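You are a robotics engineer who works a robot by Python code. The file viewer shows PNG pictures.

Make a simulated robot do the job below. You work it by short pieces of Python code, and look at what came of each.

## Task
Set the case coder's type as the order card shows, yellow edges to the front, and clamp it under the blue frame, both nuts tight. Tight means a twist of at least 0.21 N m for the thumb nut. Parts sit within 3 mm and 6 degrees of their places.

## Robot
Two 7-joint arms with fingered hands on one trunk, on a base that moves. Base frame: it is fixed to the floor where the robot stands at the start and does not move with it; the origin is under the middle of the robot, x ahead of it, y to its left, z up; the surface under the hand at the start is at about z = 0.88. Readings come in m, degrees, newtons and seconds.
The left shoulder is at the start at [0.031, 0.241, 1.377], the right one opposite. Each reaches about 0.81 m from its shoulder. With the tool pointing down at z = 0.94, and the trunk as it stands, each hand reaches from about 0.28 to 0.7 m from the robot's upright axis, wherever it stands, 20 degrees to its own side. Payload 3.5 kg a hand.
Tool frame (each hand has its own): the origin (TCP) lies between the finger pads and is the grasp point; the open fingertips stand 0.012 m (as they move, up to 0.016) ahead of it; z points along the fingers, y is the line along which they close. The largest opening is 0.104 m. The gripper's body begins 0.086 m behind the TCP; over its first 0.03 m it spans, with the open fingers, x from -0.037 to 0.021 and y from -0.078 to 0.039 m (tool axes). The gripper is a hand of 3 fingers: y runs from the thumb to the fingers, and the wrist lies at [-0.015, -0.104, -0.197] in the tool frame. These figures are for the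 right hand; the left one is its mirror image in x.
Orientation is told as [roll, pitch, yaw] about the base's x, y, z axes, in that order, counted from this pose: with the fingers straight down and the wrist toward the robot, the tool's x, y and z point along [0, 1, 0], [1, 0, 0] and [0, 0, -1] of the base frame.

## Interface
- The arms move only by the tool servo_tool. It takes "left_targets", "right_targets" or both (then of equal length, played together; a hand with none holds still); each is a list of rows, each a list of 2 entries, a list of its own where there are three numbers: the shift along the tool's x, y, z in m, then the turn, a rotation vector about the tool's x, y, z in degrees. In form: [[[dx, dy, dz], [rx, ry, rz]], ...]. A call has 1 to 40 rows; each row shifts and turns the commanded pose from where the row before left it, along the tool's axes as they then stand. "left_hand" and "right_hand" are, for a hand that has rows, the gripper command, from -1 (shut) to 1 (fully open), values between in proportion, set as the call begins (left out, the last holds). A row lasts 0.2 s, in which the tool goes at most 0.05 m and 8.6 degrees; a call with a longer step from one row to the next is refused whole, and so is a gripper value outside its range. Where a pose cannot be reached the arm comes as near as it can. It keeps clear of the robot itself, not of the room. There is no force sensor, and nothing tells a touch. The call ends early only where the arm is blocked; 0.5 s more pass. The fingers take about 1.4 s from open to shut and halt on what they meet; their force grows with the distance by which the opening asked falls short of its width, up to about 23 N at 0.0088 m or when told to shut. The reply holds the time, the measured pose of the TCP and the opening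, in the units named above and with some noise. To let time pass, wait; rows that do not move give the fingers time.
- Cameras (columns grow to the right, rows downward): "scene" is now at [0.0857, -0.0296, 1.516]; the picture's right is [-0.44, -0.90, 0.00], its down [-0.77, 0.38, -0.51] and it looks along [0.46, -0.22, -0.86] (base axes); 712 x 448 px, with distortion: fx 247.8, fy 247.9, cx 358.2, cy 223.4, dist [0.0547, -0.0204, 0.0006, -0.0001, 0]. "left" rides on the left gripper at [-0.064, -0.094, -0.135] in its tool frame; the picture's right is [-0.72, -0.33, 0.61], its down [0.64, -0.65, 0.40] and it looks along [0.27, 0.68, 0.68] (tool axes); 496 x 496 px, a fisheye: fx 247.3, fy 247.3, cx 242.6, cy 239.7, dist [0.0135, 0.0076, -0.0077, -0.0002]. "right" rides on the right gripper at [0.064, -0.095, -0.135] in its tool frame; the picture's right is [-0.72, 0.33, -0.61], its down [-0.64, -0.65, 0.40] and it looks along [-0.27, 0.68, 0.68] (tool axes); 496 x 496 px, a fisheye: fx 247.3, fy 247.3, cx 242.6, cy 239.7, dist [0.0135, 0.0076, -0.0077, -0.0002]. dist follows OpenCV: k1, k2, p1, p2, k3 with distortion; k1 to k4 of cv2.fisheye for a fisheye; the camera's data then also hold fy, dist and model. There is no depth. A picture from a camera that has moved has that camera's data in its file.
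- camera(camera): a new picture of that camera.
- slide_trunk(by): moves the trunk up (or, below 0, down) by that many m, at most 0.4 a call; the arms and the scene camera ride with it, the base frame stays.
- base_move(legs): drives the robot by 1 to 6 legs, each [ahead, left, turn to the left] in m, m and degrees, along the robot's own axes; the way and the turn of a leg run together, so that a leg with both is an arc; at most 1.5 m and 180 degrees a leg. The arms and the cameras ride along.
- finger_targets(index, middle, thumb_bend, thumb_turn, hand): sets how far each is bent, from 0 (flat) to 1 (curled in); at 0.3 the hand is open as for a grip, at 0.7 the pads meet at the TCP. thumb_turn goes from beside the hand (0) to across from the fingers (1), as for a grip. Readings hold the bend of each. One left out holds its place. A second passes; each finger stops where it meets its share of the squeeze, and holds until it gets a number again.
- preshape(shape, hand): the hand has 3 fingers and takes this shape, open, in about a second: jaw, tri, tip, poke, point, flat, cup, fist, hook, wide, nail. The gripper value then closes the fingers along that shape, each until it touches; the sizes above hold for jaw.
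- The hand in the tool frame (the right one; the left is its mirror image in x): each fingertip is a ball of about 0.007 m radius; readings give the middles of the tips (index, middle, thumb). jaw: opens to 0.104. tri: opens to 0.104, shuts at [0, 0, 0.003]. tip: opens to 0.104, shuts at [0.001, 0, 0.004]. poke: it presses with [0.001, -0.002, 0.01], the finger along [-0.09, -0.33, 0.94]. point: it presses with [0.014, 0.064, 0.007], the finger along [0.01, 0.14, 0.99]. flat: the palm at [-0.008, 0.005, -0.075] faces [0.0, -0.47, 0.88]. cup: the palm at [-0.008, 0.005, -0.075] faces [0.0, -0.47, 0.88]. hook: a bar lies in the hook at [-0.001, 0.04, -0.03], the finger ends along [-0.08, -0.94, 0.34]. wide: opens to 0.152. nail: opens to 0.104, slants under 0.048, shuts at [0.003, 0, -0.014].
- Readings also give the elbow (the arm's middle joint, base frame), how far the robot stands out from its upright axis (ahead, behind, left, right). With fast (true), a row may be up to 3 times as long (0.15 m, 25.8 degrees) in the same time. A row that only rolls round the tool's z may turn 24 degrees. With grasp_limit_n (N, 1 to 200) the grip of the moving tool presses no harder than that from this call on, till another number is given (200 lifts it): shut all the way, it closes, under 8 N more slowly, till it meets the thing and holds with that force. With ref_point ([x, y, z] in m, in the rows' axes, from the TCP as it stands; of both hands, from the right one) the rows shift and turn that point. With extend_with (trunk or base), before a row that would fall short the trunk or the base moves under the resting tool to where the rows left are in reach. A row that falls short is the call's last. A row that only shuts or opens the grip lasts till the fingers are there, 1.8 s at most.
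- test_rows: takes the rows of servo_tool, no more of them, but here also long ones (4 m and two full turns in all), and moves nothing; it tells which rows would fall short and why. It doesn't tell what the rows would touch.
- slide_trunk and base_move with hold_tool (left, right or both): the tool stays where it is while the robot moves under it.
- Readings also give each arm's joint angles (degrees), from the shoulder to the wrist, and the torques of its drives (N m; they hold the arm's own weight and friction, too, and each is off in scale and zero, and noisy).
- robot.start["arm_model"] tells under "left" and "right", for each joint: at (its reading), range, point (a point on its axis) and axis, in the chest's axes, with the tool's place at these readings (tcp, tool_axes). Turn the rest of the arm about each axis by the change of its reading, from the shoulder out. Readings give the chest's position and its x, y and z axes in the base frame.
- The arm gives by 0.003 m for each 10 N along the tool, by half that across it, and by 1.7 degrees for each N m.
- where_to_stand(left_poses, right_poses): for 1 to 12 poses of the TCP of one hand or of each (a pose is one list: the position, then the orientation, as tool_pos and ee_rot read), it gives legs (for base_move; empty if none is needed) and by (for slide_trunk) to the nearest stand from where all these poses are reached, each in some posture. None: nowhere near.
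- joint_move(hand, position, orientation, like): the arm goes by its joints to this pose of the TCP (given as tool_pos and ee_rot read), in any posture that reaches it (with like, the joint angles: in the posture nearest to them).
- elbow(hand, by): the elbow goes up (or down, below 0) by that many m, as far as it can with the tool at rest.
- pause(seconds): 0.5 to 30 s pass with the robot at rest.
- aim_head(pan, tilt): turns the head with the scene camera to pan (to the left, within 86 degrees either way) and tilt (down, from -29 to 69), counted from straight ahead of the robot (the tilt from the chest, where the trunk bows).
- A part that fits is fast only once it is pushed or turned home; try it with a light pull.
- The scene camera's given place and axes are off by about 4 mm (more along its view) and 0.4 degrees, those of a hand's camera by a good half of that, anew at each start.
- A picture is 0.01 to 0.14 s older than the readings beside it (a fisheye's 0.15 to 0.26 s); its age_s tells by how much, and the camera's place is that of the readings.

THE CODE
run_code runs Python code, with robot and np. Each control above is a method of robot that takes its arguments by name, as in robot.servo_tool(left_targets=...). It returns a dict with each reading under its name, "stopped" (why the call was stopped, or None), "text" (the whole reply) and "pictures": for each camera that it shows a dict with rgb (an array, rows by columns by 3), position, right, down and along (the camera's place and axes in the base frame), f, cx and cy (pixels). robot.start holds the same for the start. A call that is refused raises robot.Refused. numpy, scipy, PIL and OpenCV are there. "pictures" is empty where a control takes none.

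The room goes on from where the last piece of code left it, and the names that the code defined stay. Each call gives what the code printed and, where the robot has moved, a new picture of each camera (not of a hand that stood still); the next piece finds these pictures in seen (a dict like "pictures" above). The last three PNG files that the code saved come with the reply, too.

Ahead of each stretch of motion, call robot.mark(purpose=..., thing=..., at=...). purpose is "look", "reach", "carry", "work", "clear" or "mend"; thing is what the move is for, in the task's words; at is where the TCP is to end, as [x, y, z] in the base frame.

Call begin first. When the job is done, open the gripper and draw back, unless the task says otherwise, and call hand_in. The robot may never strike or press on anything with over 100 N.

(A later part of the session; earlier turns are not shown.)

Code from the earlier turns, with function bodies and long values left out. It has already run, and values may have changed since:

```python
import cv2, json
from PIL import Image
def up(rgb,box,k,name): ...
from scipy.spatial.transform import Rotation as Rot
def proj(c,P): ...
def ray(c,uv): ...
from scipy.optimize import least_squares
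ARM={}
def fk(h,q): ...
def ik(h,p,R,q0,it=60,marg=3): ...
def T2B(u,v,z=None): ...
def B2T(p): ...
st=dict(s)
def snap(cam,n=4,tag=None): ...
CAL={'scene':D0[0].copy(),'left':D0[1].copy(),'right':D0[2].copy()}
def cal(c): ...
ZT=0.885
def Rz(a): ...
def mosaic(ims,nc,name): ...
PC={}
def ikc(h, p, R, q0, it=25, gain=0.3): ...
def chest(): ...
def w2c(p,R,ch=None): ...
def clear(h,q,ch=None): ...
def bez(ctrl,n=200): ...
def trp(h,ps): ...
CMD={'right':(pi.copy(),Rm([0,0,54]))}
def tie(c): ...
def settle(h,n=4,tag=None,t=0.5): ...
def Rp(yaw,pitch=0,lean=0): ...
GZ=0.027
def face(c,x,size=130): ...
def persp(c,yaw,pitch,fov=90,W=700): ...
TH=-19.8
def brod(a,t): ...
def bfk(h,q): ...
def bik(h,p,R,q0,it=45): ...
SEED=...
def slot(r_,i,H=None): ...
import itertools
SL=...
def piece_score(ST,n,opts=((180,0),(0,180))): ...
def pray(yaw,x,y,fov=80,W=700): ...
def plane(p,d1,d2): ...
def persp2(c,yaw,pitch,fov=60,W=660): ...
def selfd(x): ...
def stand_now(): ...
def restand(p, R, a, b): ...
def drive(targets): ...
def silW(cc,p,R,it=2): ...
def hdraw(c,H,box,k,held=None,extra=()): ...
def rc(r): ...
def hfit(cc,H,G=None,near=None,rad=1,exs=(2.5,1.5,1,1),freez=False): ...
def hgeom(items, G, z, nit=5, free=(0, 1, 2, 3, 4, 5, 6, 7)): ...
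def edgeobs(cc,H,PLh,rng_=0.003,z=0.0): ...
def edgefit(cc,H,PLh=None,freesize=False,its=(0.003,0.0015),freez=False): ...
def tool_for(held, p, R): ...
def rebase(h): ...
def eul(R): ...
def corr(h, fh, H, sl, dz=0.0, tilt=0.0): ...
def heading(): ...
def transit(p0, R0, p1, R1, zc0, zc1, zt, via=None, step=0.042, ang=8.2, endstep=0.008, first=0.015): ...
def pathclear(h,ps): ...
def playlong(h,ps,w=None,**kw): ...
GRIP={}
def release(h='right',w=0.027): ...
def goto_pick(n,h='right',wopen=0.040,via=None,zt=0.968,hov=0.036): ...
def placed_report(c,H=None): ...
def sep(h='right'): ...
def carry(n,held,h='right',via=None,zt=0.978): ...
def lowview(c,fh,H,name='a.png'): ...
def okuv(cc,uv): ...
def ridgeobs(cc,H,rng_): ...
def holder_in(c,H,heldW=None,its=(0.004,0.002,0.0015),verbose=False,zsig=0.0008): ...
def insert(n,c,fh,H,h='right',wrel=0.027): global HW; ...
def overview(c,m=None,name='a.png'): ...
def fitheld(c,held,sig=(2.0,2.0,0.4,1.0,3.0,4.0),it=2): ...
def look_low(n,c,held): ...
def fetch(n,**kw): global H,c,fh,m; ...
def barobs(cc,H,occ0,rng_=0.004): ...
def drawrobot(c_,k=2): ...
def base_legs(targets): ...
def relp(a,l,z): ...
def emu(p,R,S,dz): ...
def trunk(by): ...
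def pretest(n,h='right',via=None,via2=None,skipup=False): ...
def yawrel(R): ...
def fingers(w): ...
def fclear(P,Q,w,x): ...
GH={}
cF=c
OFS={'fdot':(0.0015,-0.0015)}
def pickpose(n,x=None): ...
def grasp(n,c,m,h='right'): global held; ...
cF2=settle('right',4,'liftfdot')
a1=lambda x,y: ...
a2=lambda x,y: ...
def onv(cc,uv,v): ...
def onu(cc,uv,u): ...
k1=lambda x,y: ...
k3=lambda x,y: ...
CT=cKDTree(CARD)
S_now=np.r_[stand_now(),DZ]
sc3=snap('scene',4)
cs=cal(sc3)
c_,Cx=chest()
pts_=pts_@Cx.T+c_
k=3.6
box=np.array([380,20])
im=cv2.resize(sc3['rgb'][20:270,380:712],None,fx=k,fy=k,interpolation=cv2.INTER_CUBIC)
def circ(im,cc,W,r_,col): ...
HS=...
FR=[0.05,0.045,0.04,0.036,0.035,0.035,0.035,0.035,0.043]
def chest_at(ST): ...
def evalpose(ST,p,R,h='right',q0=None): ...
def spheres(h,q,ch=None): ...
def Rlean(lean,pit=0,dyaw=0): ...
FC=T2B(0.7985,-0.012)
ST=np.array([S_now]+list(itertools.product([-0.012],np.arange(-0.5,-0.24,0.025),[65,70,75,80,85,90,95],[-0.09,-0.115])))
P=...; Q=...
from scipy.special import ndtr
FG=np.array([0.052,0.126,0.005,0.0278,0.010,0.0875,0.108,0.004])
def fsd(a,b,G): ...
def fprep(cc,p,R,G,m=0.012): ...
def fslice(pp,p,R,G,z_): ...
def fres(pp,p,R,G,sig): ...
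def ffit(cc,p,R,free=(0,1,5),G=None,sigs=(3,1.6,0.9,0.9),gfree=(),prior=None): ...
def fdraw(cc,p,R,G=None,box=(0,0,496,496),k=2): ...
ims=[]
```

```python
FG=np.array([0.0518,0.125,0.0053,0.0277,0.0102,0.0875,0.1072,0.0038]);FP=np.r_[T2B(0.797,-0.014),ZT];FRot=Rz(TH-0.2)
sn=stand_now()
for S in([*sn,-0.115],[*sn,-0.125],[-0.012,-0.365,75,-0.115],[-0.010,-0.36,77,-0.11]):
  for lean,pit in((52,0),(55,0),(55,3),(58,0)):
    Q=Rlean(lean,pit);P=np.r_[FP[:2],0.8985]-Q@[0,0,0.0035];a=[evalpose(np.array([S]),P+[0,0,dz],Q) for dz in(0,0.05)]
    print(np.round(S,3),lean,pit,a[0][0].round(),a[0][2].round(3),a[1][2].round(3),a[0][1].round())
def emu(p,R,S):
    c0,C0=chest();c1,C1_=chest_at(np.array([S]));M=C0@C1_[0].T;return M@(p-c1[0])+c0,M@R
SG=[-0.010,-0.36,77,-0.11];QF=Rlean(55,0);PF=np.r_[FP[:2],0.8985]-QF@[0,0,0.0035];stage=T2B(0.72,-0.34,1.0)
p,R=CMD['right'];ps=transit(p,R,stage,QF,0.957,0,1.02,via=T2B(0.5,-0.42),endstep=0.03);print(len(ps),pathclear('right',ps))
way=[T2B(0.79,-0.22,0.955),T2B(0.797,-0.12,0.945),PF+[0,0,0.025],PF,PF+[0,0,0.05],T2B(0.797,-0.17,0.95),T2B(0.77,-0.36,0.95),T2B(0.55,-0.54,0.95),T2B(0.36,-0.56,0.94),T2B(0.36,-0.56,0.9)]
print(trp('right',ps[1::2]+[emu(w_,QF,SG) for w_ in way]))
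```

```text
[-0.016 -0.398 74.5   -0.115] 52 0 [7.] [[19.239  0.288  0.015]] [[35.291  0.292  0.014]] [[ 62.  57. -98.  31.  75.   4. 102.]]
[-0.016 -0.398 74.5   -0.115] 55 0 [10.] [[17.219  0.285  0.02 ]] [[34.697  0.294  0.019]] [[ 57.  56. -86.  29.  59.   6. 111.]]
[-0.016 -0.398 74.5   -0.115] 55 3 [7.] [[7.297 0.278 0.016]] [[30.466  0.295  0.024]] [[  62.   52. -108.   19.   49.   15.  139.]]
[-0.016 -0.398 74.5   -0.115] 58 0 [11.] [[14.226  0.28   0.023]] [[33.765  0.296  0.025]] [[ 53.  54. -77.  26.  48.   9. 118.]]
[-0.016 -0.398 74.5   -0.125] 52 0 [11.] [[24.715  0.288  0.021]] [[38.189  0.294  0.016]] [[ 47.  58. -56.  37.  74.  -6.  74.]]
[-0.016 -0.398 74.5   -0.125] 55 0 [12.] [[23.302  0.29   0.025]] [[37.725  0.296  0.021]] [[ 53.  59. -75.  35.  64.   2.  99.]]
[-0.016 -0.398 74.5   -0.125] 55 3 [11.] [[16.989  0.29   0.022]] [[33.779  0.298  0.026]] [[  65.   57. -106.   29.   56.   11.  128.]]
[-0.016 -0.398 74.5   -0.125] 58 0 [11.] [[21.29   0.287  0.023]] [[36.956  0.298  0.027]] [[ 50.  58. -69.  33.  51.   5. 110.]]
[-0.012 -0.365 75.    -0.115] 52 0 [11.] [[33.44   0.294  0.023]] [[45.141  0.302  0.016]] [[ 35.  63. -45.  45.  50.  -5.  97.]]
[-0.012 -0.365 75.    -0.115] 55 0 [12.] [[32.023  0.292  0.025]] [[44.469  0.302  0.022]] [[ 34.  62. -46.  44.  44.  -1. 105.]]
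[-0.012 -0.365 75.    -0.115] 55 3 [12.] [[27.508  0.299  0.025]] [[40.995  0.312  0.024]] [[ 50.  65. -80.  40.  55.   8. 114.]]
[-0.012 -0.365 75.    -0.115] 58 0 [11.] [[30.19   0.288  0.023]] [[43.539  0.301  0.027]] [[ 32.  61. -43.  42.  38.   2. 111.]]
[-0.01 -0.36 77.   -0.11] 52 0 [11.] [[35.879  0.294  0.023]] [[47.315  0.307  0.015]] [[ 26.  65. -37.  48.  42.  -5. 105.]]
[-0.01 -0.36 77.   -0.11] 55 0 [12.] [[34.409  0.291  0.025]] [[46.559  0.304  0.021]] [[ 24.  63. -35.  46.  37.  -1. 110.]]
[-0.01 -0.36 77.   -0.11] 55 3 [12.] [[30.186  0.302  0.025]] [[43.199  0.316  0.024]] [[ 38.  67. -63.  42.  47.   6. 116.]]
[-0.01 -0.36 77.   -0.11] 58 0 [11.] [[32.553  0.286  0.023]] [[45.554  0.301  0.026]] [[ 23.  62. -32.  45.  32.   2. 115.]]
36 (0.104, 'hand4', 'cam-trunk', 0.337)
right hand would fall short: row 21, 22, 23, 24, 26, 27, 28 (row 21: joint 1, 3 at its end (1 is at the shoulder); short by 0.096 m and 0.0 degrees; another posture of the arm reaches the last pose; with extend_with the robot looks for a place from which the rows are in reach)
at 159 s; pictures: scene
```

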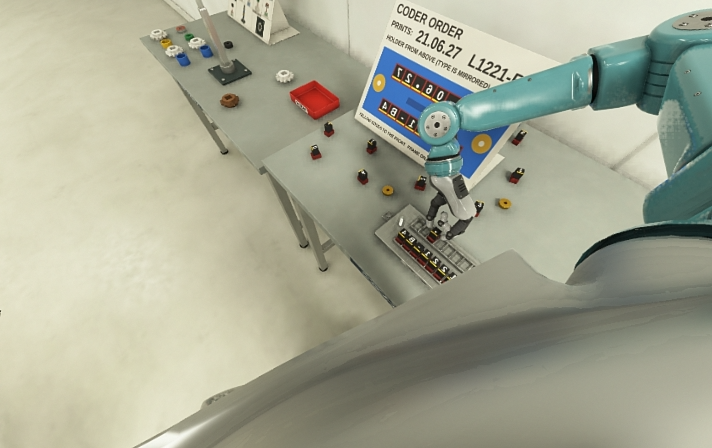

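```python
SG=[*sn,-0.118];cg,Cg=chest_at(np.array([SG]));chG=(cg[0],Cg[0])
qg,ok=ikc('right',*w2c(PF,QF,chG),[40,58,-50,33,55,0,100],it=0);print(qg.round(),ok,clear('right',qg,chG))
# sweep the elbow round at the grip pose
q=qg.copy();rowsq=[]
for sgn in(1,-1):
    q=qg.copy();n0=None
    for i in range(9):
        P_,Q_,pts_,axs_=fk('right',q);J=np.vstack([np.cross(axs_,P_-pts_).T,0.3*axs_.T]);nv=np.linalg.svd(J)[2][-1];nv*=np.sign(nv[2])*sgn if n0 is None else np.sign(nv@n0);n0=nv
        q,ok=ik('right',*w2c(PF,QF,chG),q+nv*28);q2,_=ik('right',*w2c(PF+[0,0,.05],QF,chG),q)
        print(q.round(),B2T(chG[1]@fk('right',q)[2][3]+chG[0]).round(2),clear('right',q,chG)[:2],clear('right',q2,chG)[:2])
    print()
```

```text
[ 55.  57. -81.  31.  58.   5. 109.] True (np.float64(0.022), 'fore6', 'wall', np.float64(0.041))
[ 53.  57. -74.  31.  37.   3. 124.] [ 0.5  -0.34  1.13] (np.float64(0.023), 'fore6') (np.float64(0.018), 'fore6')
[ 51.  57. -68.  31.  16.   3. 142.] [ 0.5  -0.34  1.13] (np.float64(0.023), 'fore6') (np.float64(0.017), 'fore6')
[ 50.  56. -64.  31.  -5.   3. 160.] [ 0.49 -0.34  1.13] (np.float64(0.024), 'fore6') (np.float64(0.017), 'fore6')
[ 49.  56. -62.  31. -16.   3. 169.] [ 0.49 -0.34  1.13] (np.float64(0.024), 'fore6') (np.float64(0.017), 'fore6')
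[ 49.  56. -62.  31. -16.   3. 169.] [ 0.49 -0.34  1.13] (np.float64(0.024), 'fore6') (np.float64(0.017), 'fore6')
[ 49.  56. -62.  31. -16.   3. 169.] [ 0.49 -0.34  1.13] (np.float64(0.024), 'fore6') (np.float64(0.017), 'fore6')
[ 49.  56. -62.  31. -16.   3. 169.] [ 0.49 -0.34  1.13] (np.float64(0.024), 'fore6') (np.float64(0.017), 'fore6')
[ 49.  56. -62.  31. -16.   3. 169.] [ 0.49 -0.34  1.13] (np.float64(0.024), 'fore6') (np.float64(0.017), 'fore6')
[ 49.  56. -62.  31. -16.   3. 169.] [ 0.49 -0.34  1.13] (np.float64(0.024), 'fore6') (np.float64(0.017), 'fore6')

[ 60.  57. -95.  31.  78.   7.  99.] [ 0.5  -0.33  1.15] (np.float64(0.02), 'fore5') (np.float64(0.019), 'fore6')
[  67.   56. -114.   31.   93.   11.   97.] [ 0.5  -0.32  1.15] (np.float64(0.017), 'fore5') (np.float64(0.011), 'fore6')
[  73.   54. -136.   31.  107.   16.  100.] [ 0.5  -0.31  1.16] (np.float64(0.012), 'fore5') (np.float64(0.007), 'fore6')
[  75.   53. -144.   31.  111.   18.  102.] [ 0.5  -0.3   1.16] (np.float64(0.01), 'fore5') (np.float64(0.006), 'fore6')
[  75.   53. -144.   31.  111.   18.  102.] [ 0.5  -0.3   1.16] (np.float64(0.01), 'fore5') (np.float64(0.006), 'fore6')
[  75.   53. -144.   31.  111.   18.  102.] [ 0.5  -0.3   1.16] (np.float64(0.01), 'fore5') (np.float64(0.006), 'fore6')
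[  75.   53. -144.   31.  111.   18.  102.] [ 0.5  -0.3   1.16] (np.float64(0.01), 'fore5') (np.float64(0.006), 'fore6')
[  75.   53. -144.   31.  111.   18.  102.] [ 0.5  -0.3   1.16] (np.float64(0.01), 'fore5') (np.float64(0.006), 'fore6')
[  75.   53. -144.   31.  111.   18.  102.] [ 0.5  -0.3   1.16] (np.float64(0.01), 'fore5') (np.float64(0.006), 'fore6')
at 159 s; pictures: none, as the robot has not moved
```

```python
def follow(h,q,poses,ch=None,show=True):
    out=[]
    for P_,Q_ in poses:
        q,ok=ik(h,*w2c(P_,Q_,ch),q,marg=1);out.append(q)
        if show: print(B2T(P_).round(3),ok,q.round(),clear(h,q,ch)[:2],'elbow',B2T((ch or chest())[1]@fk(h,q)[2][3]+(ch or chest())[0]).round(2))
    return out
def poly(pts,step=0.03):
    pts=np.array(pts);L=np.r_[0,np.cumsum(np.linalg.norm(np.diff(pts,axis=0),axis=1))];n=int(np.ceil(L[-1]/step));return np.stack([np.interp(np.arange(1,n+1)/n*L[-1],L,pts[:,i]) for i in range(3)],1)
back=poly([PF,PF+[0,0,.025],T2B(0.795,-0.12,0.945),T2B(0.785,-0.22,0.955),T2B(0.72,-0.33,1.02)],0.04)
qs=follow('right',np.array([52,57,-72,31,45,4,118.]),[(P_,QF) for P_ in back],chG)
q_st=qs[-1];p,R=CMD['right'];q_up,_=ik('right',*w2c(p+[0,0,0.07],R),st['right_joint angles']);c_,Cx=chest()
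for t in np.linspace(0,1,11):
    q=q_up+(q_st-q_up)*t;P_,Q_,_,_=fk('right',q);S=spheres('right',q);print(round(t,1),B2T(Cx@P_+c_).round(3),clear('right',q)[:2],'lowest',round(min(x[0][2]-x[1] for x in S),3))
```

```text
[ 0.797 -0.029  0.928] True [ 45.  64. -58.  45.  42.  -4. 112.] (np.float64(0.032), 'fore6') elbow [ 0.51 -0.38  1.15]
[ 0.796 -0.066  0.935] True [ 29.  69. -41.  55.  36.  -6. 116.] (np.float64(0.041), 'hand4') elbow [ 0.51 -0.42  1.15]
[ 0.795 -0.103  0.942] True [ 10.  73. -24.  62.  30.  -5. 122.] (np.float64(0.036), 'hand4') elbow [ 0.51 -0.46  1.16]
[ 0.793 -0.14   0.947] True [-13.  75.  -3.  68.  26.  -4. 127.] (np.float64(0.04), 'hand4') elbow [ 0.51 -0.49  1.17]
[ 0.789 -0.177  0.951] True [-35.  73.  17.  72.  24.  -2. 128.] (np.float64(0.061), 'hand4') elbow [ 0.5  -0.52  1.18]
[ 0.786 -0.214  0.954] True [-51.  71.  31.  75.  24.   0. 128.] (np.float64(0.09), 'hand4') elbow [ 0.49 -0.54  1.19]
[ 0.771 -0.244  0.969] False [-65.  66.  45.  82.  24.   0. 128.] (np.float64(0.113), 'hand4') elbow [ 0.48 -0.58  1.2 ]
[ 0.754 -0.273  0.986] True [-65.  57.  53.  89.  88.  -7.  58.] (np.float64(0.139), 'hand4') elbow [ 0.45 -0.61  1.19]
[ 0.737 -0.301  1.003] True [-65.  49.  59.  95.  90. -14.  51.] (np.float64(0.154), 'fing') elbow [ 0.42 -0.64  1.18]
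[ 0.72 -0.33  1.02] True [-65.  41.  65. 100.  92. -20.  46.] (np.float64(0.163), 'fing') elbow [ 0.39 -0.66  1.17]
0.0 [ 0.349 -0.218  0.997] (np.float64(0.129), 'hand4') lowest 0.992
0.1 [ 0.312 -0.179  0.979] (np.float64(0.139), 'hand4') lowest 0.973
0.2 [ 0.277 -0.145  0.969] (np.float64(0.15), 'hand4') lowest 0.964
0.3 [ 0.251 -0.117  0.966] (np.float64(0.156), 'fore2') lowest 0.961
0.4 [ 0.246 -0.093  0.966] (np.float64(0.15), 'fore4') lowest 0.956
0.5 [ 0.269 -0.074  0.965] (np.float64(0.129), 'fore8') lowest 0.951
0.6 [ 0.324 -0.07   0.957] (np.float64(0.082), 'fore8') lowest 0.943
0.7 [ 0.409 -0.09   0.947] (np.float64(0.051), 'hand0') lowest 0.936
0.8 [ 0.515 -0.144  0.946] (np.float64(-0.019), 'hand2') lowest 0.939
0.9 [ 0.626 -0.231  0.974] (np.float64(0.059), 'fing') lowest 0.966
1.0 [ 0.722 -0.332  1.049] (np.float64(0.159), 'fing') lowest 1.042
at 159 s; pictures: none, as the robot has not moved
```

```python
def jpath(h,q0,q1,ch=None,n=17):
    c_,Cx=ch or chest();T=[];cl=9;low=9;wall=9
    for t in np.linspace(0,1,n):
        q=q0+(q1-q0)*t;S=spheres(h,q,ch);T.append(Cx@fk(h,q)[0]+c_);k=clear(h,q,ch);cl=min(cl,k[0]);wall=min(wall,k[3]);low=min(low,min(x[0][2]-x[1] for x in S),T[-1][2]-.012)
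    T=np.array(T);d=T[-1]-T[0];tt=np.clip((T-T[0])@d/(d@d),0,1);return dict(L=round(float(np.linalg.norm(np.diff(T,axis=0),axis=1).sum()),2),dev=round(float(np.linalg.norm(T-T[0]-tt[:,None]*d,axis=1).max()),2),card=float(cl),wall=float(wall),low=round(float(low),3))
def byelbow(h,P_,Q_,seed,j3s,ch=None):
    out=[]
    for j3 in j3s:
        q=np.array(seed,float);ok=False
        for it in range(12):
            q[2]+=np.clip(j3-q[2],-15,15);q,ok=ik(h,*w2c(P_,Q_,ch),q,it=15)
        if ok: out.append(q)
    return out
p,R=CMD['right'];res=[]
for yaw0,pos0 in((None,None),(130,T2B(0.42,-0.36,1.03)),(90,T2B(0.45,-0.40,1.03)),(50,T2B(0.50,-0.42,1.03))):
    if yaw0 is None: q0=q_up
    else: q0=follow('right',np.array(st['right_joint angles']),transit(p,R,pos0,Rp(heading()+yaw0),0.957,0,1.03,endstep=0.03),show=False)[-1]
    for pos in(T2B(0.72,-0.33,1.03),T2B(0.70,-0.38,1.05)):
        for seed in([0,55,-20,90,60,-20,80],[0,55,-20,90,10,-20,130]):
            for q1 in byelbow('right',pos,QF,seed,(-30,0)):
                print(yaw0,q0.round(),B2T(pos).round(2),q1.round(),jpath('right',q0,q1))
```

```text
None [  99.   66. -114.  117.  116.  -94. -152.] [ 0.72 -0.33  1.03] [-63.  41.  61.  99.  91. -19.  45.] {'L': 0.76, 'dev': 0.17, 'card': -0.019, 'wall': 0.118, 'low': 0.924}
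None [  99.   66. -114.  117.  116.  -94. -152.] [ 0.72 -0.33  1.03] [-63.  41.  61.  99.  91. -19.  45.] {'L': 0.76, 'dev': 0.17, 'card': -0.019, 'wall': 0.118, 'low': 0.924}
None [  99.   66. -114.  117.  116.  -94. -152.] [ 0.72 -0.33  1.03] [-63.  41.  61.  99.  91. -19.  45.] {'L': 0.76, 'dev': 0.17, 'card': -0.019, 'wall': 0.118, 'low': 0.924}
None [  99.   66. -114.  117.  116.  -94. -152.] [ 0.72 -0.33  1.03] [-63.  41.  61.  99.  91. -19.  45.] {'L': 0.76, 'dev': 0.17, 'card': -0.019, 'wall': 0.118, 'low': 0.924}
None [  99.   66. -114.  117.  116.  -94. -152.] [ 0.7  -0.38  1.05] [-63.  32.  69. 102.  99. -28.  33.] {'L': 0.83, 'dev': 0.19, 'card': -0.011, 'wall': 0.138, 'low': 0.949}
None [  99.   66. -114.  117.  116.  -94. -152.] [ 0.7  -0.38  1.05] [-63.  32.  69. 102.  99. -28.  33.] {'L': 0.83, 'dev': 0.19, 'card': -0.011, 'wall': 0.138, 'low': 0.949}
None [  99.   66. -114.  117.  116.  -94. -152.] [ 0.7  -0.38  1.05] [-63.  32.  69. 102.  99. -28.  33.] {'L': 0.83, 'dev': 0.19, 'card': -0.011, 'wall': 0.138, 'low': 0.949}
None [  99.   66. -114.  117.  116.  -94. -152.] [ 0.7  -0.38  1.05] [-63.  32.  69. 102.  99. -28.  33.] {'L': 0.83, 'dev': 0.19, 'card': -0.011, 'wall': 0.138, 'low': 0.949}
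130 [ 106.  113. -110.  128.  115. -101. -112.] [ 0.72 -0.33  1.03] [-63.  41.  61.  99.  91. -19.  45.] {'L': 0.75, 'dev': 0.28, 'card': -0.014, 'wall': 0.118, 'low': 0.974}
130 [ 106.  113. -110.  128.  115. -101. -112.] [ 0.72 -0.33  1.03] [-63.  41.  61.  99.  91. -19.  45.] {'L': 0.75, 'dev': 0.28, 'card': -0.014, 'wall': 0.118, 'low': 0.974}
130 [ 106.  113. -110.  128.  115. -101. -112.] [ 0.72 -0.33  1.03] [-63.  41.  61.  99.  91. -19.  45.] {'L': 0.75, 'dev': 0.28, 'card': -0.014, 'wall': 0.118, 'low': 0.974}
130 [ 106.  113. -110.  128.  115. -101. -112.] [ 0.72 -0.33  1.03] [-63.  41.  61.  99.  91. -19.  45.] {'L': 0.75, 'dev': 0.28, 'card': -0.014, 'wall': 0.118, 'low': 0.974}
130 [ 106.  113. -110.  128.  115. -101. -112.] [ 0.7  -0.38  1.05] [-63.  32.  69. 102.  99. -28.  33.] {'L': 0.8, 'dev': 0.28, 'card': 0.01, 'wall': 0.138, 'low': 0.992}
130 [ 106.  113. -110.  128.  115. -101. -112.] [ 0.7  -0.38  1.05] [-63.  32.  69. 102.  99. -28.  33.] {'L': 0.8, 'dev': 0.28, 'card': 0.01, 'wall': 0.138, 'low': 0.992}
130 [ 106.  113. -110.  128.  115. -101. -112.] [ 0.7  -0.38  1.05] [-63.  32.  69. 102.  99. -28.  33.] {'L': 0.8, 'dev': 0.28, 'card': 0.01, 'wall': 0.138, 'low': 0.992}
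130 [ 106.  113. -110.  128.  115. -101. -112.] [ 0.7  -0.38  1.05] [-63.  32.  69. 102.  99. -28.  33.] {'L': 0.8, 'dev': 0.28, 'card': 0.01, 'wall': 0.138, 'low': 0.992}
90 [ 103.  133. -104.  123.  117.  -93.  -99.] [ 0.72 -0.33  1.03] [-63.  41.  61.  99.  91. -19.  45.] {'L': 0.81, 'dev': 0.32, 'card': -0.017, 'wall': 0.118, 'low': 0.986}
90 [ 103.  133. -104.  123.  117.  -93.  -99.] [ 0.72 -0.33  1.03] [-63.  41.  61.  99.  91. -19.  45.] {'L': 0.81, 'dev': 0.32, 'card': -0.017, 'wall': 0.118, 'low': 0.986}
90 [ 103.  133. -104.  123.  117.  -93.  -99.] [ 0.72 -0.33  1.03] [-63.  41.  61.  99.  91. -19.  45.] {'L': 0.81, 'dev': 0.32, 'card': -0.017, 'wall': 0.118, 'low': 0.986}
90 [ 103.  133. -104.  123.  117.  -93.  -99.] [ 0.72 -0.33  1.03] [-63.  41.  61.  99.  91. -19.  45.] {'L': 0.81, 'dev': 0.32, 'card': -0.017, 'wall': 0.118, 'low': 0.986}
90 [ 103.  133. -104.  123.  117.  -93.  -99.] [ 0.7  -0.38  1.05] [-63.  32.  69. 102.  99. -28.  33.] {'L': 0.85, 'dev': 0.33, 'card': 0.004, 'wall': 0.138, 'low': 1.004}
90 [ 103.  133. -104.  123.  117.  -93.  -99.] [ 0.7  -0.38  1.05] [-63.  32.  69. 102.  99. -28.  33.] {'L': 0.85, 'dev': 0.33, 'card': 0.004, 'wall': 0.138, 'low': 1.004}
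90 [ 103.  133. -104.  123.  117.  -93.  -99.] [ 0.7  -0.38  1.05] [-63.  32.  69. 102.  99. -28.  33.] {'L': 0.85, 'dev': 0.33, 'card': 0.004, 'wall': 0.138, 'low': 1.004}
90 [ 103.  133. -104.  123.  117.  -93.  -99.] [ 0.7  -0.38  1.05] [-63.  32.  69. 102.  99. -28.  33.] {'L': 0.85, 'dev': 0.33, 'card': 0.004, 'wall': 0.138, 'low': 1.004}
50 [ 102.  144. -101.  116.  118.  -80.  -81.] [ 0.72 -0.33  1.03] [-63.  41.  61.  99.  91. -19.  45.] {'L': 0.86, 'dev': 0.34, 'card': -0.021, 'wall': 0.118, 'low': 0.996}
50 [ 102.  144. -101.  116.  118.  -80.  -81.] [ 0.72 -0.33  1.03] [-63.  41.  61.  99.  91. -19.  45.] {'L': 0.86, 'dev': 0.34, 'card': -0.021, 'wall': 0.118, 'low': 0.996}
50 [ 102.  144. -101.  116.  118.  -80.  -81.] [ 0.72 -0.33  1.03] [-63.  41.  61.  99.  91. -19.  45.] {'L': 0.86, 'dev': 0.34, 'card': -0.021, 'wall': 0.118, 'low': 0.996}
50 [ 102.  144. -101.  116.  118.  -80.  -81.] [ 0.72 -0.33  1.03] [-63.  41.  61.  99.  91. -19.  45.] {'L': 0.86, 'dev': 0.34, 'card': -0.021, 'wall': 0.118, 'low': 0.996}
50 [ 102.  144. -101.  116.  118.  -80.  -81.] [ 0.7  -0.38  1.05] [-63.  32.  69. 102.  99. -28.  33.] {'L': 0.91, 'dev': 0.37, 'card': -0.006, 'wall': 0.138, 'low': 1.013}
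50 [ 102.  144. -101.  116.  118.  -80.  -81.] [ 0.7  -0.38  1.05] [-63.  32.  69. 102.  99. -28.  33.] {'L': 0.91, 'dev': 0.37, 'card': -0.006, 'wall': 0.138, 'low': 1.013}
50 [ 102.  144. -101.  116.  118.  -80.  -81.] [ 0.7  -0.38  1.05] [-63.  32.  69. 102.  99. -28.  33.] {'L': 0.91, 'dev': 0.37, 'card': -0.006, 'wall': 0.138, 'low': 1.013}
50 [ 102.  144. -101.  116.  118.  -80.  -81.] [ 0.7  -0.38  1.05] [-63.  32.  69. 102.  99. -28.  33.] {'L': 0.91, 'dev': 0.37, 'card': -0.006, 'wall': 0.138, 'low': 1.013}
at 159 s; pictures: none, as the robot has not moved
```

```python
import inspect
g=globals()
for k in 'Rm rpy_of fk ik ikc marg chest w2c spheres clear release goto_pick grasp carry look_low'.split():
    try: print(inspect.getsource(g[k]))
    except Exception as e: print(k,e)
print(ARM['right']['rng'],ARM['left']['rng']);print(SEED,FR,HS,GRIP,GH,OFS,GZ,SL,CAL)
print({k:(B2T(v[:2]).round(3).tolist(),round(v[3]-TH,1)) for k,v in PC.items()})
print(FP,FG,B2T(FP[:2]))
print(st)
```

```text
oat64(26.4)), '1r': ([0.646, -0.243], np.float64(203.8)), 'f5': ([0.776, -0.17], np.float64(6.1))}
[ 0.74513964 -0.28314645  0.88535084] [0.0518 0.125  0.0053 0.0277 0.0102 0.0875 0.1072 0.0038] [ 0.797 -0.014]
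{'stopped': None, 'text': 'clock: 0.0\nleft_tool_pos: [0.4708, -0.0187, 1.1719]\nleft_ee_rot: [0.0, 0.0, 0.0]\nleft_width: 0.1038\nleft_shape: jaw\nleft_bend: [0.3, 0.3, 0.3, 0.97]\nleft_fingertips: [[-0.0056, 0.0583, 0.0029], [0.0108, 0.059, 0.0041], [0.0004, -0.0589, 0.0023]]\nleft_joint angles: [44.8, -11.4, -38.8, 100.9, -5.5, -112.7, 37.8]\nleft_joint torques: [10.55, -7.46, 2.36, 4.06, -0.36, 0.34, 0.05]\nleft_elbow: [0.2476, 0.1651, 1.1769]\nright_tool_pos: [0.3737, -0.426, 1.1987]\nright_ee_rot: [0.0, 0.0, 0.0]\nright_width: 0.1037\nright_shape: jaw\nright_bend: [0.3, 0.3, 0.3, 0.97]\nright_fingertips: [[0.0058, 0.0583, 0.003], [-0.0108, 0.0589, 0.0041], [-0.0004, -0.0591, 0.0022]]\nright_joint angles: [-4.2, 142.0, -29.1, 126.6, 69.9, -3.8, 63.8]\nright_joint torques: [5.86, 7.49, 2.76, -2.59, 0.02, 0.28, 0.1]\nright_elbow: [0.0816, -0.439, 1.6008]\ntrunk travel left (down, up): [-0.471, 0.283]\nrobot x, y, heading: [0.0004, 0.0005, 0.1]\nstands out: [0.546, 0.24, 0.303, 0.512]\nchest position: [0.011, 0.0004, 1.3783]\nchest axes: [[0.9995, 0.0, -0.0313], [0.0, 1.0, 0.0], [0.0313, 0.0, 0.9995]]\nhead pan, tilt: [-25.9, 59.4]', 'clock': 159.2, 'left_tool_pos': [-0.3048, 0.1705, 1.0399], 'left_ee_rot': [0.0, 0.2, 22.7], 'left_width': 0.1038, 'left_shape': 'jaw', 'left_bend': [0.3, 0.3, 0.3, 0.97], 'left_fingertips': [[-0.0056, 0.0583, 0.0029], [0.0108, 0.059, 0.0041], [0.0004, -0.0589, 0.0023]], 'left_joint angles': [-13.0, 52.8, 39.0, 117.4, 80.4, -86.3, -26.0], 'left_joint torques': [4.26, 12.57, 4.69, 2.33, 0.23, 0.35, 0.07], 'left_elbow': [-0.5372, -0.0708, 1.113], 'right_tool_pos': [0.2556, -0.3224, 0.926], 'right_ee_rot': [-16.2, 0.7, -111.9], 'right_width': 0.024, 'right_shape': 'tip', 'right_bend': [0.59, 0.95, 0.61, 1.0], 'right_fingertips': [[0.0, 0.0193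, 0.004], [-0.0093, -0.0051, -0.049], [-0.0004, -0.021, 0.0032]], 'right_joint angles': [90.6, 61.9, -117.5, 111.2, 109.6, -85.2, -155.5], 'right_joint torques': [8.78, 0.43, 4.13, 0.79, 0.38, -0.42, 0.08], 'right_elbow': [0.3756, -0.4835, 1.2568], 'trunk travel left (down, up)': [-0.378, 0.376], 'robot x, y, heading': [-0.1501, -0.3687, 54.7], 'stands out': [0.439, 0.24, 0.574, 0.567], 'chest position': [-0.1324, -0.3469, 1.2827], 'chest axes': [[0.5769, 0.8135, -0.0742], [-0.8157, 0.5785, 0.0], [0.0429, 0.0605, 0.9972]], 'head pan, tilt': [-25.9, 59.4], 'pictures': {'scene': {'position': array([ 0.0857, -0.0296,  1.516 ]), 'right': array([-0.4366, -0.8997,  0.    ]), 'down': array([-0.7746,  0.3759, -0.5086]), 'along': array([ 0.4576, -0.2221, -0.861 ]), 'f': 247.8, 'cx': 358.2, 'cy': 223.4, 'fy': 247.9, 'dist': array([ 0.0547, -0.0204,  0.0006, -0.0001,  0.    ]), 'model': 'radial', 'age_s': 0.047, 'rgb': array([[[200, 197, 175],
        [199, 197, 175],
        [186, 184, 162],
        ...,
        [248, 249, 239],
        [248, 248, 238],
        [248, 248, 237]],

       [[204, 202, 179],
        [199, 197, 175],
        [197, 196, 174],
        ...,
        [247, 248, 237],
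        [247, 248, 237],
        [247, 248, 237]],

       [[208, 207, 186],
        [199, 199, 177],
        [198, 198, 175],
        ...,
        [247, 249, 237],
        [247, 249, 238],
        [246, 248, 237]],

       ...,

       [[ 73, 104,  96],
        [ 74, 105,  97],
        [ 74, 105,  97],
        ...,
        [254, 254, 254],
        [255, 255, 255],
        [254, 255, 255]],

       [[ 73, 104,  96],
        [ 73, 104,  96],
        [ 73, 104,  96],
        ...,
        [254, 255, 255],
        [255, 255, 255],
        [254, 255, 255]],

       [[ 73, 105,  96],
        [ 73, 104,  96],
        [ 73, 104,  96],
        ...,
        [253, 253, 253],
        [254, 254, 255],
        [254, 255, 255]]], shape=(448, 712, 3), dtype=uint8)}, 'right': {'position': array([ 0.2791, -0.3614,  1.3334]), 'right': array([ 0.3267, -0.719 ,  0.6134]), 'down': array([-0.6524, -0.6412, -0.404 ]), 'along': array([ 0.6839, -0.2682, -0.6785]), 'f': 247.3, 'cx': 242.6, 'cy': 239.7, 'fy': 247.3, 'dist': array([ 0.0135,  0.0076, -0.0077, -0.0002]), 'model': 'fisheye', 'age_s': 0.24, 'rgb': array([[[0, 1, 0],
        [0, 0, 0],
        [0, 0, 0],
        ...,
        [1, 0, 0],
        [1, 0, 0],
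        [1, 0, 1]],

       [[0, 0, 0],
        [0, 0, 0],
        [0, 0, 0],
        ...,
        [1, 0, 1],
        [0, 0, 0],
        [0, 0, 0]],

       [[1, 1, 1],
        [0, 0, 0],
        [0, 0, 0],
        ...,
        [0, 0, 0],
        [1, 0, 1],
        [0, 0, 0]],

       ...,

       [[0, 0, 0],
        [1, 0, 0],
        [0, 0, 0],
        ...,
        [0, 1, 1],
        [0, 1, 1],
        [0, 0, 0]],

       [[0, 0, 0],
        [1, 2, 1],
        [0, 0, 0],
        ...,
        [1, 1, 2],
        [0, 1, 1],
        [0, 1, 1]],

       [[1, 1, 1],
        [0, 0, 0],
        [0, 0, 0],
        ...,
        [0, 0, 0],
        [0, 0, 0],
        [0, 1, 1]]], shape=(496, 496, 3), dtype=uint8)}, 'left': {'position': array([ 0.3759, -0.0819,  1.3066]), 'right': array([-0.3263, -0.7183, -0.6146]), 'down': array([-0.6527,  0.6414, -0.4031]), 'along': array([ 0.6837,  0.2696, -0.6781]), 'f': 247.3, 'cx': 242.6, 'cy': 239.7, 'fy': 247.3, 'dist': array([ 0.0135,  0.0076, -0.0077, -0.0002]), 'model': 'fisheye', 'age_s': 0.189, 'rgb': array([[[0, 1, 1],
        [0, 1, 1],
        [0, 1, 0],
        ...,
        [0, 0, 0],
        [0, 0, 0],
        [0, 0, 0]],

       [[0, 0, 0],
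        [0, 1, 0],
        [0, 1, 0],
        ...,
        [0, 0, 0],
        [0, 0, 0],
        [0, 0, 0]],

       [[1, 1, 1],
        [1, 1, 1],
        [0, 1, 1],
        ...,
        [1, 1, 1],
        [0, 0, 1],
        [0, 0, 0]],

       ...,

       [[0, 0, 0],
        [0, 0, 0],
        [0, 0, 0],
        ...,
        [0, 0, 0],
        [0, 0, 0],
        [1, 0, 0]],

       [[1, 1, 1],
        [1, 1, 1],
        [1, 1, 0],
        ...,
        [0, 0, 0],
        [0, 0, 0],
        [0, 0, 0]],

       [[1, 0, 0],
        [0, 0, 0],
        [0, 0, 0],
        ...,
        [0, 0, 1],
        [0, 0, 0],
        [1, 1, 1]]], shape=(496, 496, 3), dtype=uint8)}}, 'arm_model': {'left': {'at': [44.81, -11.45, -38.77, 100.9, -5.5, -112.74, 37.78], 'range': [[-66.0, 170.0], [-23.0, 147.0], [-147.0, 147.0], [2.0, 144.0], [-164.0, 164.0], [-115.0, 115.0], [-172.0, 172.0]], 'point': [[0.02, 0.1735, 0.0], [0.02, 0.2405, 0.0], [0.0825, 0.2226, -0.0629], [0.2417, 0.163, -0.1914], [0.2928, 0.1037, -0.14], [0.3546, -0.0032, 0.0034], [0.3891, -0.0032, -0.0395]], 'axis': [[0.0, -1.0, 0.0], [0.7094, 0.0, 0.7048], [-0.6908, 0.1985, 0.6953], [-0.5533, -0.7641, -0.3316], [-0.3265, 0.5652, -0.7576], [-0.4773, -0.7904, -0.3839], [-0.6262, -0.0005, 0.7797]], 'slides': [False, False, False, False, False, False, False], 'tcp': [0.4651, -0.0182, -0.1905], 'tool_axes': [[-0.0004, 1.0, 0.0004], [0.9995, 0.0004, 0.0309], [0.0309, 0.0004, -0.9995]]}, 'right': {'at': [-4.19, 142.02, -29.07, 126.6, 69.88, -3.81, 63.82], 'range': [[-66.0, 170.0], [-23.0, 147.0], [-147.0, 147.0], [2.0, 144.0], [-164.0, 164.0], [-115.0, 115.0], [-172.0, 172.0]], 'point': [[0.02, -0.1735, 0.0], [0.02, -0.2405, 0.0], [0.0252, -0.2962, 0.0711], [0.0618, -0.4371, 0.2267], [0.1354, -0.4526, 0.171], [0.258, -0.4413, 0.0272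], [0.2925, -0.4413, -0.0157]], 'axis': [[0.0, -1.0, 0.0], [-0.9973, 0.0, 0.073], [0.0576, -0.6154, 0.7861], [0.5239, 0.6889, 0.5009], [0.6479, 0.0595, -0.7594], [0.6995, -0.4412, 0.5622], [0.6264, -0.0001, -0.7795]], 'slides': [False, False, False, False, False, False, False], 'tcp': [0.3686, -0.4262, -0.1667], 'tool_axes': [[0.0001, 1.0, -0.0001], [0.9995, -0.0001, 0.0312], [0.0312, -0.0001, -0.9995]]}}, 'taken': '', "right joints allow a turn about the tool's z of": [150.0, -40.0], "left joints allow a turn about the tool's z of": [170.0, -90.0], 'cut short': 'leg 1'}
at 159 s; pictures: none, as the robot has not moved
```

```python
cs=snap('scene',4);up(cs['rgb'],(0,0,712,448),2,'a.png')
cr=snap('right',3);up(cr['rgb'],(0,0,496,496),2,'b.png')
cl_=snap('left',3);up(cl_['rgb'],(0,0,496,496),2,'c.png')
```

```text
at 159 s; pictures: a.png, b.png, c.png
```

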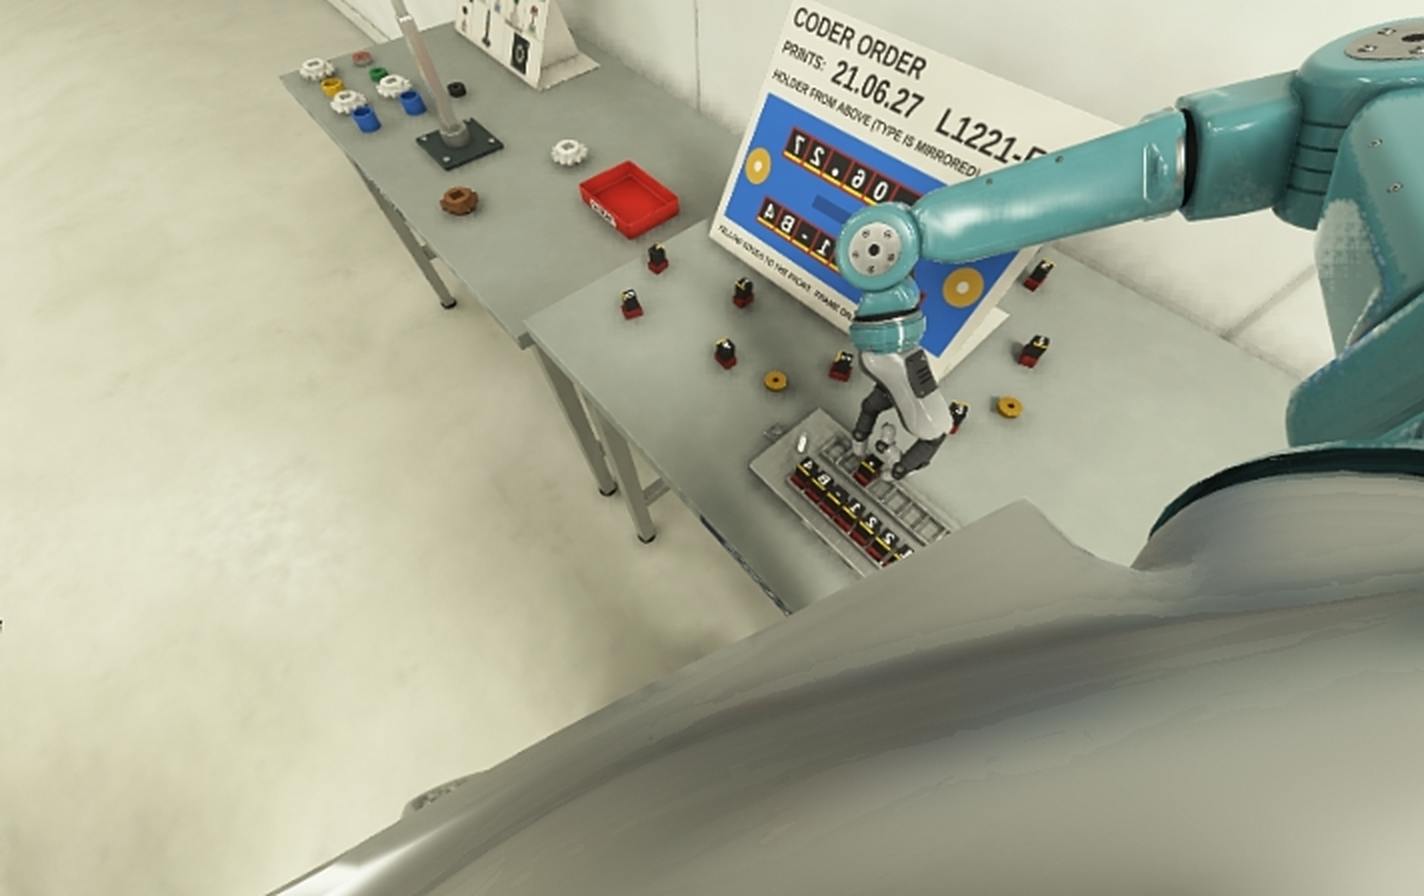

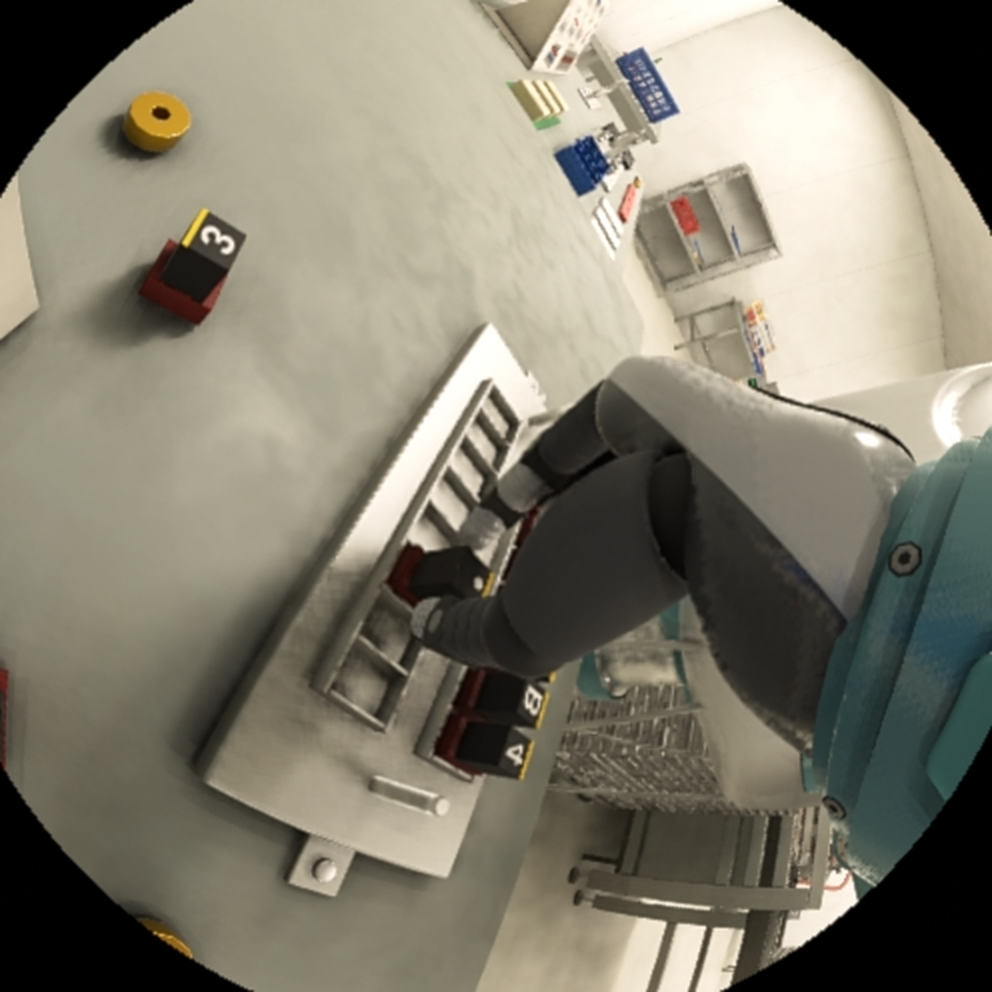

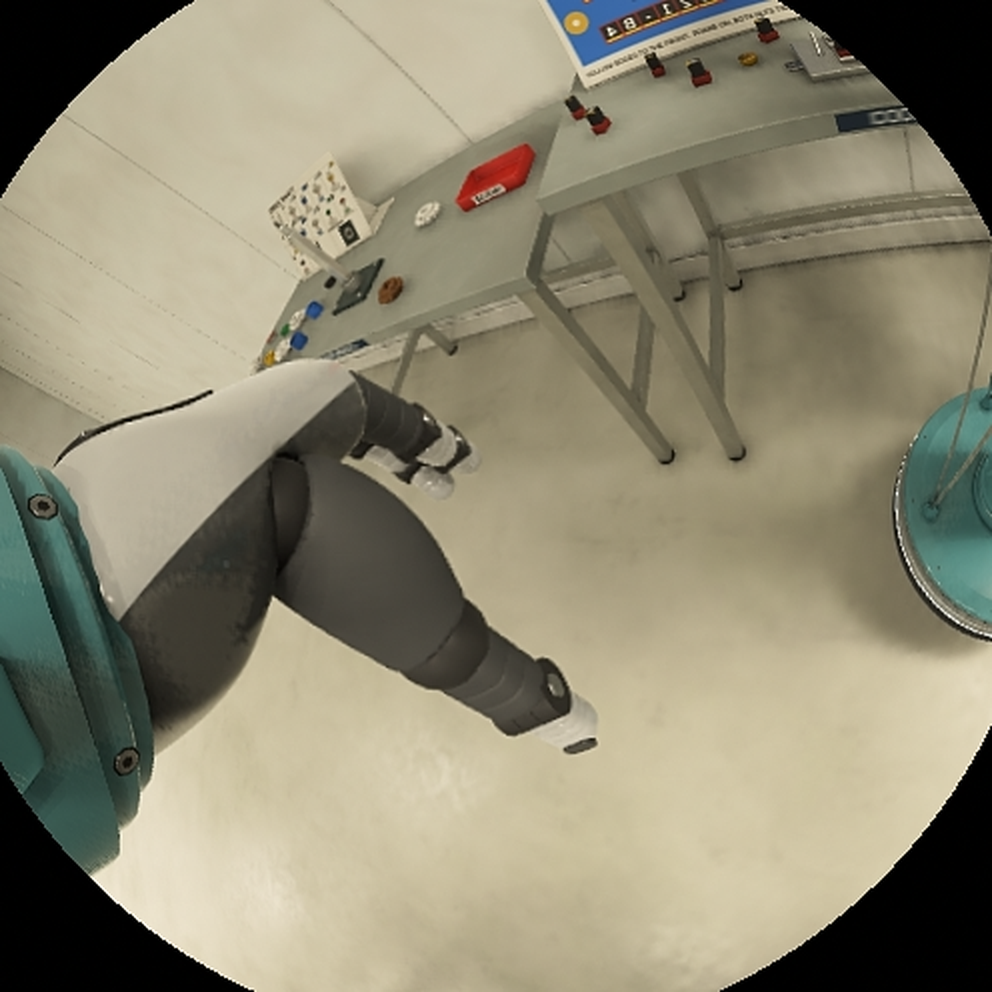

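```python
print(SEED,FR,HS,GRIP,GH,OFS,GZ,SL,CAL)
print({k:(B2T(v[:2]).round(3).tolist(),round(float(v[3]-TH),1)) for k,v in PC.items()})
```

```text
{-120: [30, 10, -50, 80, 0, -108, 130], -60: [23, 17, -48, 92, -8, -100, 101], -20: [10, 30, -37, 104, 0, -75, 65], 40: [24, 45, -51, 97, 47, -43, 0], 100: [35, 45, -55, 78, 96, -68, -88], 160: [55, 35, -80, 65, 98, -90, -138]} [0.05, 0.045, 0.04, 0.036, 0.035, 0.035, 0.035, 0.035, 0.043] [([-0.013, -0.075, -0.16], 0.036), ([-0.01, -0.04, -0.115], 0.032), ([-0.005, 0.0, -0.085], 0.028), ([-0.003, 0.03, -0.06], 0.02), ([0.068, -0.105, -0.145], 0.026)] {'1f': (180, 0, 0), 'dash': (180, 0, 0), '2c': (180, 0, 0), '1l': (180, 0, 0), 'L': (180, 0, 0), '4': (0, 0, 0), '2b': (180, 0, 0), 'fdot': (90, -16, 0), 'f2': (90, -19, 0)} {'fdot': 0.0255, 'f2': 0.0235} {'fdot': (0.0015, -0.0015)} 0.027 {'B': ('f', 2), '4': ('f', 1), 'dash': ('f', 3), '1l': ('f', 4), '2b': ('f', 5), '2c': ('f', 6), '1f': ('f', 7), 'L': ('f', 8), '7': ('b', 1), '2a': ('b', 2), 'dot': ('b', 6), '6': ('b', 4), '0': ('b', 5), 'fdot': ('b', 3), '1r': ('b', 7), 'f2': ('b', 8)} {'scene': array([-0.00133833,  0.00332017,  0.01068131, -0.00712776, -0.00077166,  0.00121588]), 'left': array([ 0.00034726,  0.00142018, -0.00126318, -0.00068212,  0.00184444,  0.00003014]), 'right': array([ 0.00430065,  0.0003322 ,  0.00068733, -0.00215426,  0.00216073, -0.00129021])}
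{'dot': ([0.39, 0.226], 5.9), '7': ([0.438, 0.089], 181.5), '2a': ([0.442, -0.095], 118.0), '0': ([0.302, 0.177], 165.5), '6': ([0.344, 0.022], 86.1), '3': ([0.483, -0.236], 26.4), '1r': ([0.646, -0.243], 203.8), 'f5': ([0.776, -0.17], 6.1)}
at 159 s; pictures: none, as the robot has not moved
```

```python
print(B2T(PF).round(4),PF, st['right_joint angles'])
def chS(S):
    c_,C_=chest_at(np.array([S],float));return c_[0],C_[0]
print(chS([*stand_now(),-0.09]),chest())
S0=[*stand_now(),-0.118]
ch=chS(S0)
FPTS=np.array([[a,b,0.003] for a in np.linspace(-0.052,0.052,6) for b in np.linspace(-0.125,0.125,14)])
def framec(P_,Q_):
    # frame points when held as at (PF,QF)
    W=(FP+FPTS@FRot.T-PF)@QF@Q_.T+P_;d=CT.query(W)[0].min();uv=np.array([B2T(w) for w in W])
    return round(float(d),3),round(float(0.875-uv[:,0].max()),3)
def pathF(ctrl,n=14):
    C=bez(np.array(ctrl,float),n);return [(np.r_[T2B(x[0],x[1]),x[2]],Rlean(55,0,x[3])) for x in C]
q,ok=ik('right',*w2c(PF,QF,ch),[52,57,-72,31,45,4,118]);print(ok,q.round(),clear('right',q,ch))
ps=[(PF+[0,0,0.025],QF),(PF+[0,0,0.05],QF)]+pathF([[0.797,-0.014,0.95,0],[0.79,-0.2,0.955,0],[0.76,-0.38,0.96,-30],[0.58,-0.45,0.95,-90]])[1:]
for P_,Q_ in ps:
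    q,ok=ik('right',*w2c(P_,Q_,ch),q,marg=1);print(B2T(P_).round(3),ok,q.round(),clear('right',q,ch)[:2],framec(P_,Q_),'wrist',B2T(P_+Q_@[-0.015,-0.104,-0.197]).round(2))
```

```text
[ 0.797  -0.0169  0.9005] [ 0.74416847 -0.28584399  0.90050752] [90.6, 61.9, -117.5, 111.2, 109.6, -85.2, -155.5]
(array([-0.13479833, -0.34708868,  1.2849    ]), array([[ 0.57634978, -0.81613759,  0.04171772],
       [ 0.81400798,  0.57785762,  0.05892005],
       [-0.07219377,  0.        ,  0.99739063]])) (array([-0.1324, -0.3469,  1.2827]), array([[ 0.5769, -0.8157,  0.0429],
       [ 0.8135,  0.5785,  0.0605],
       [-0.0742,  0.    ,  0.9972]]))
True [ 53.  57. -76.  31.  44.   4. 119.] (np.float64(0.023), 'fore6', 'wall', np.float64(0.041))
[ 0.797 -0.017  0.926] True [ 51.  62. -67.  41.  43.  -2. 115.] (np.float64(0.021), 'fore6') (0.063, 0.026) wrist [ 0.69 -0.19  1.03]
[ 0.797 -0.017  0.951] True [ 50.  66. -64.  48.  42.  -7. 115.] (np.float64(0.019), 'fore6') (0.07, 0.026) wrist [ 0.69 -0.19  1.05]
[ 0.795 -0.057  0.951] True [ 33.  71. -46.  58.  30.  -8. 125.] (np.float64(0.032), 'hand4') (0.068, 0.026) wrist [ 0.69 -0.23  1.05]
[ 0.792 -0.099  0.952] True [  8.  75. -23.  67.  16. -10. 139.] (np.float64(0.025), 'hand4') (0.065, 0.026) wrist [ 0.68 -0.27  1.05]
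[ 0.787 -0.141  0.953] True [-21.  75.   4.  75.   6. -13. 150.] (np.float64(0.024), 'hand4') (0.064, 0.025) wrist [ 0.67 -0.3   1.05]
[ 0.78  -0.181  0.954] True [-41.  71.  24.  83.   2. -18. 152.] (np.float64(0.04), 'hand4') (0.066, 0.024) wrist [ 0.65 -0.33  1.05]
[ 0.771 -0.22   0.955] True [-51.  64.  35.  90.   2. -23. 151.] (np.float64(0.063), 'hand4') (0.07, 0.023) wrist [ 0.63 -0.36  1.06]
[ 0.76  -0.257  0.955] True [-55.  58.  40.  97.   0. -30. 150.] (np.float64(0.086), 'hand4') (0.081, 0.023) wrist [ 0.61 -0.38  1.06]
[ 0.746 -0.293  0.956] True [-56.  51.  43. 105.  -2. -38. 151.] (np.float64(0.106), 'hand4') (0.097, 0.026) wrist [ 0.58 -0.4   1.06]
[ 0.728 -0.326  0.956] True [-57.  44.  44. 112.  -5. -48. 152.] (np.float64(0.123), 'hand4') (0.121, 0.032) wrist [ 0.55 -0.41  1.06]
[ 0.707 -0.357  0.955] True [-56.  39.  43. 118.  -8. -59. 154.] (np.float64(0.137), 'hand4') (0.15, 0.042) wrist [ 0.52 -0.41  1.06]
[ 0.682 -0.385  0.955] True [-53.  34.  40. 124. -12. -71. 156.] (np.float64(0.147), 'hand4') (0.182, 0.059) wrist [ 0.48 -0.4   1.06]
[ 0.653 -0.41   0.954] True [-50.  30.  37. 129. -17. -86. 158.] (np.float64(0.155), 'hand4') (0.193, 0.084) wrist [ 0.45 -0.39  1.05]
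[ 0.619 -0.432  0.952] True [ -45.   27.   32.  132.  -22. -101.  161.] (np.float64(0.16), 'hand4') (0.203, 0.12) wrist [ 0.43 -0.37  1.05]
[ 0.58 -0.45  0.95] True [ -36.   20.   29.  134.  -31. -114.  158.] (np.float64(0.165), 'hand4') (0.211, 0.167) wrist [ 0.41 -0.35  1.05]
at 159 s; pictures: none, as the robot has not moved
```

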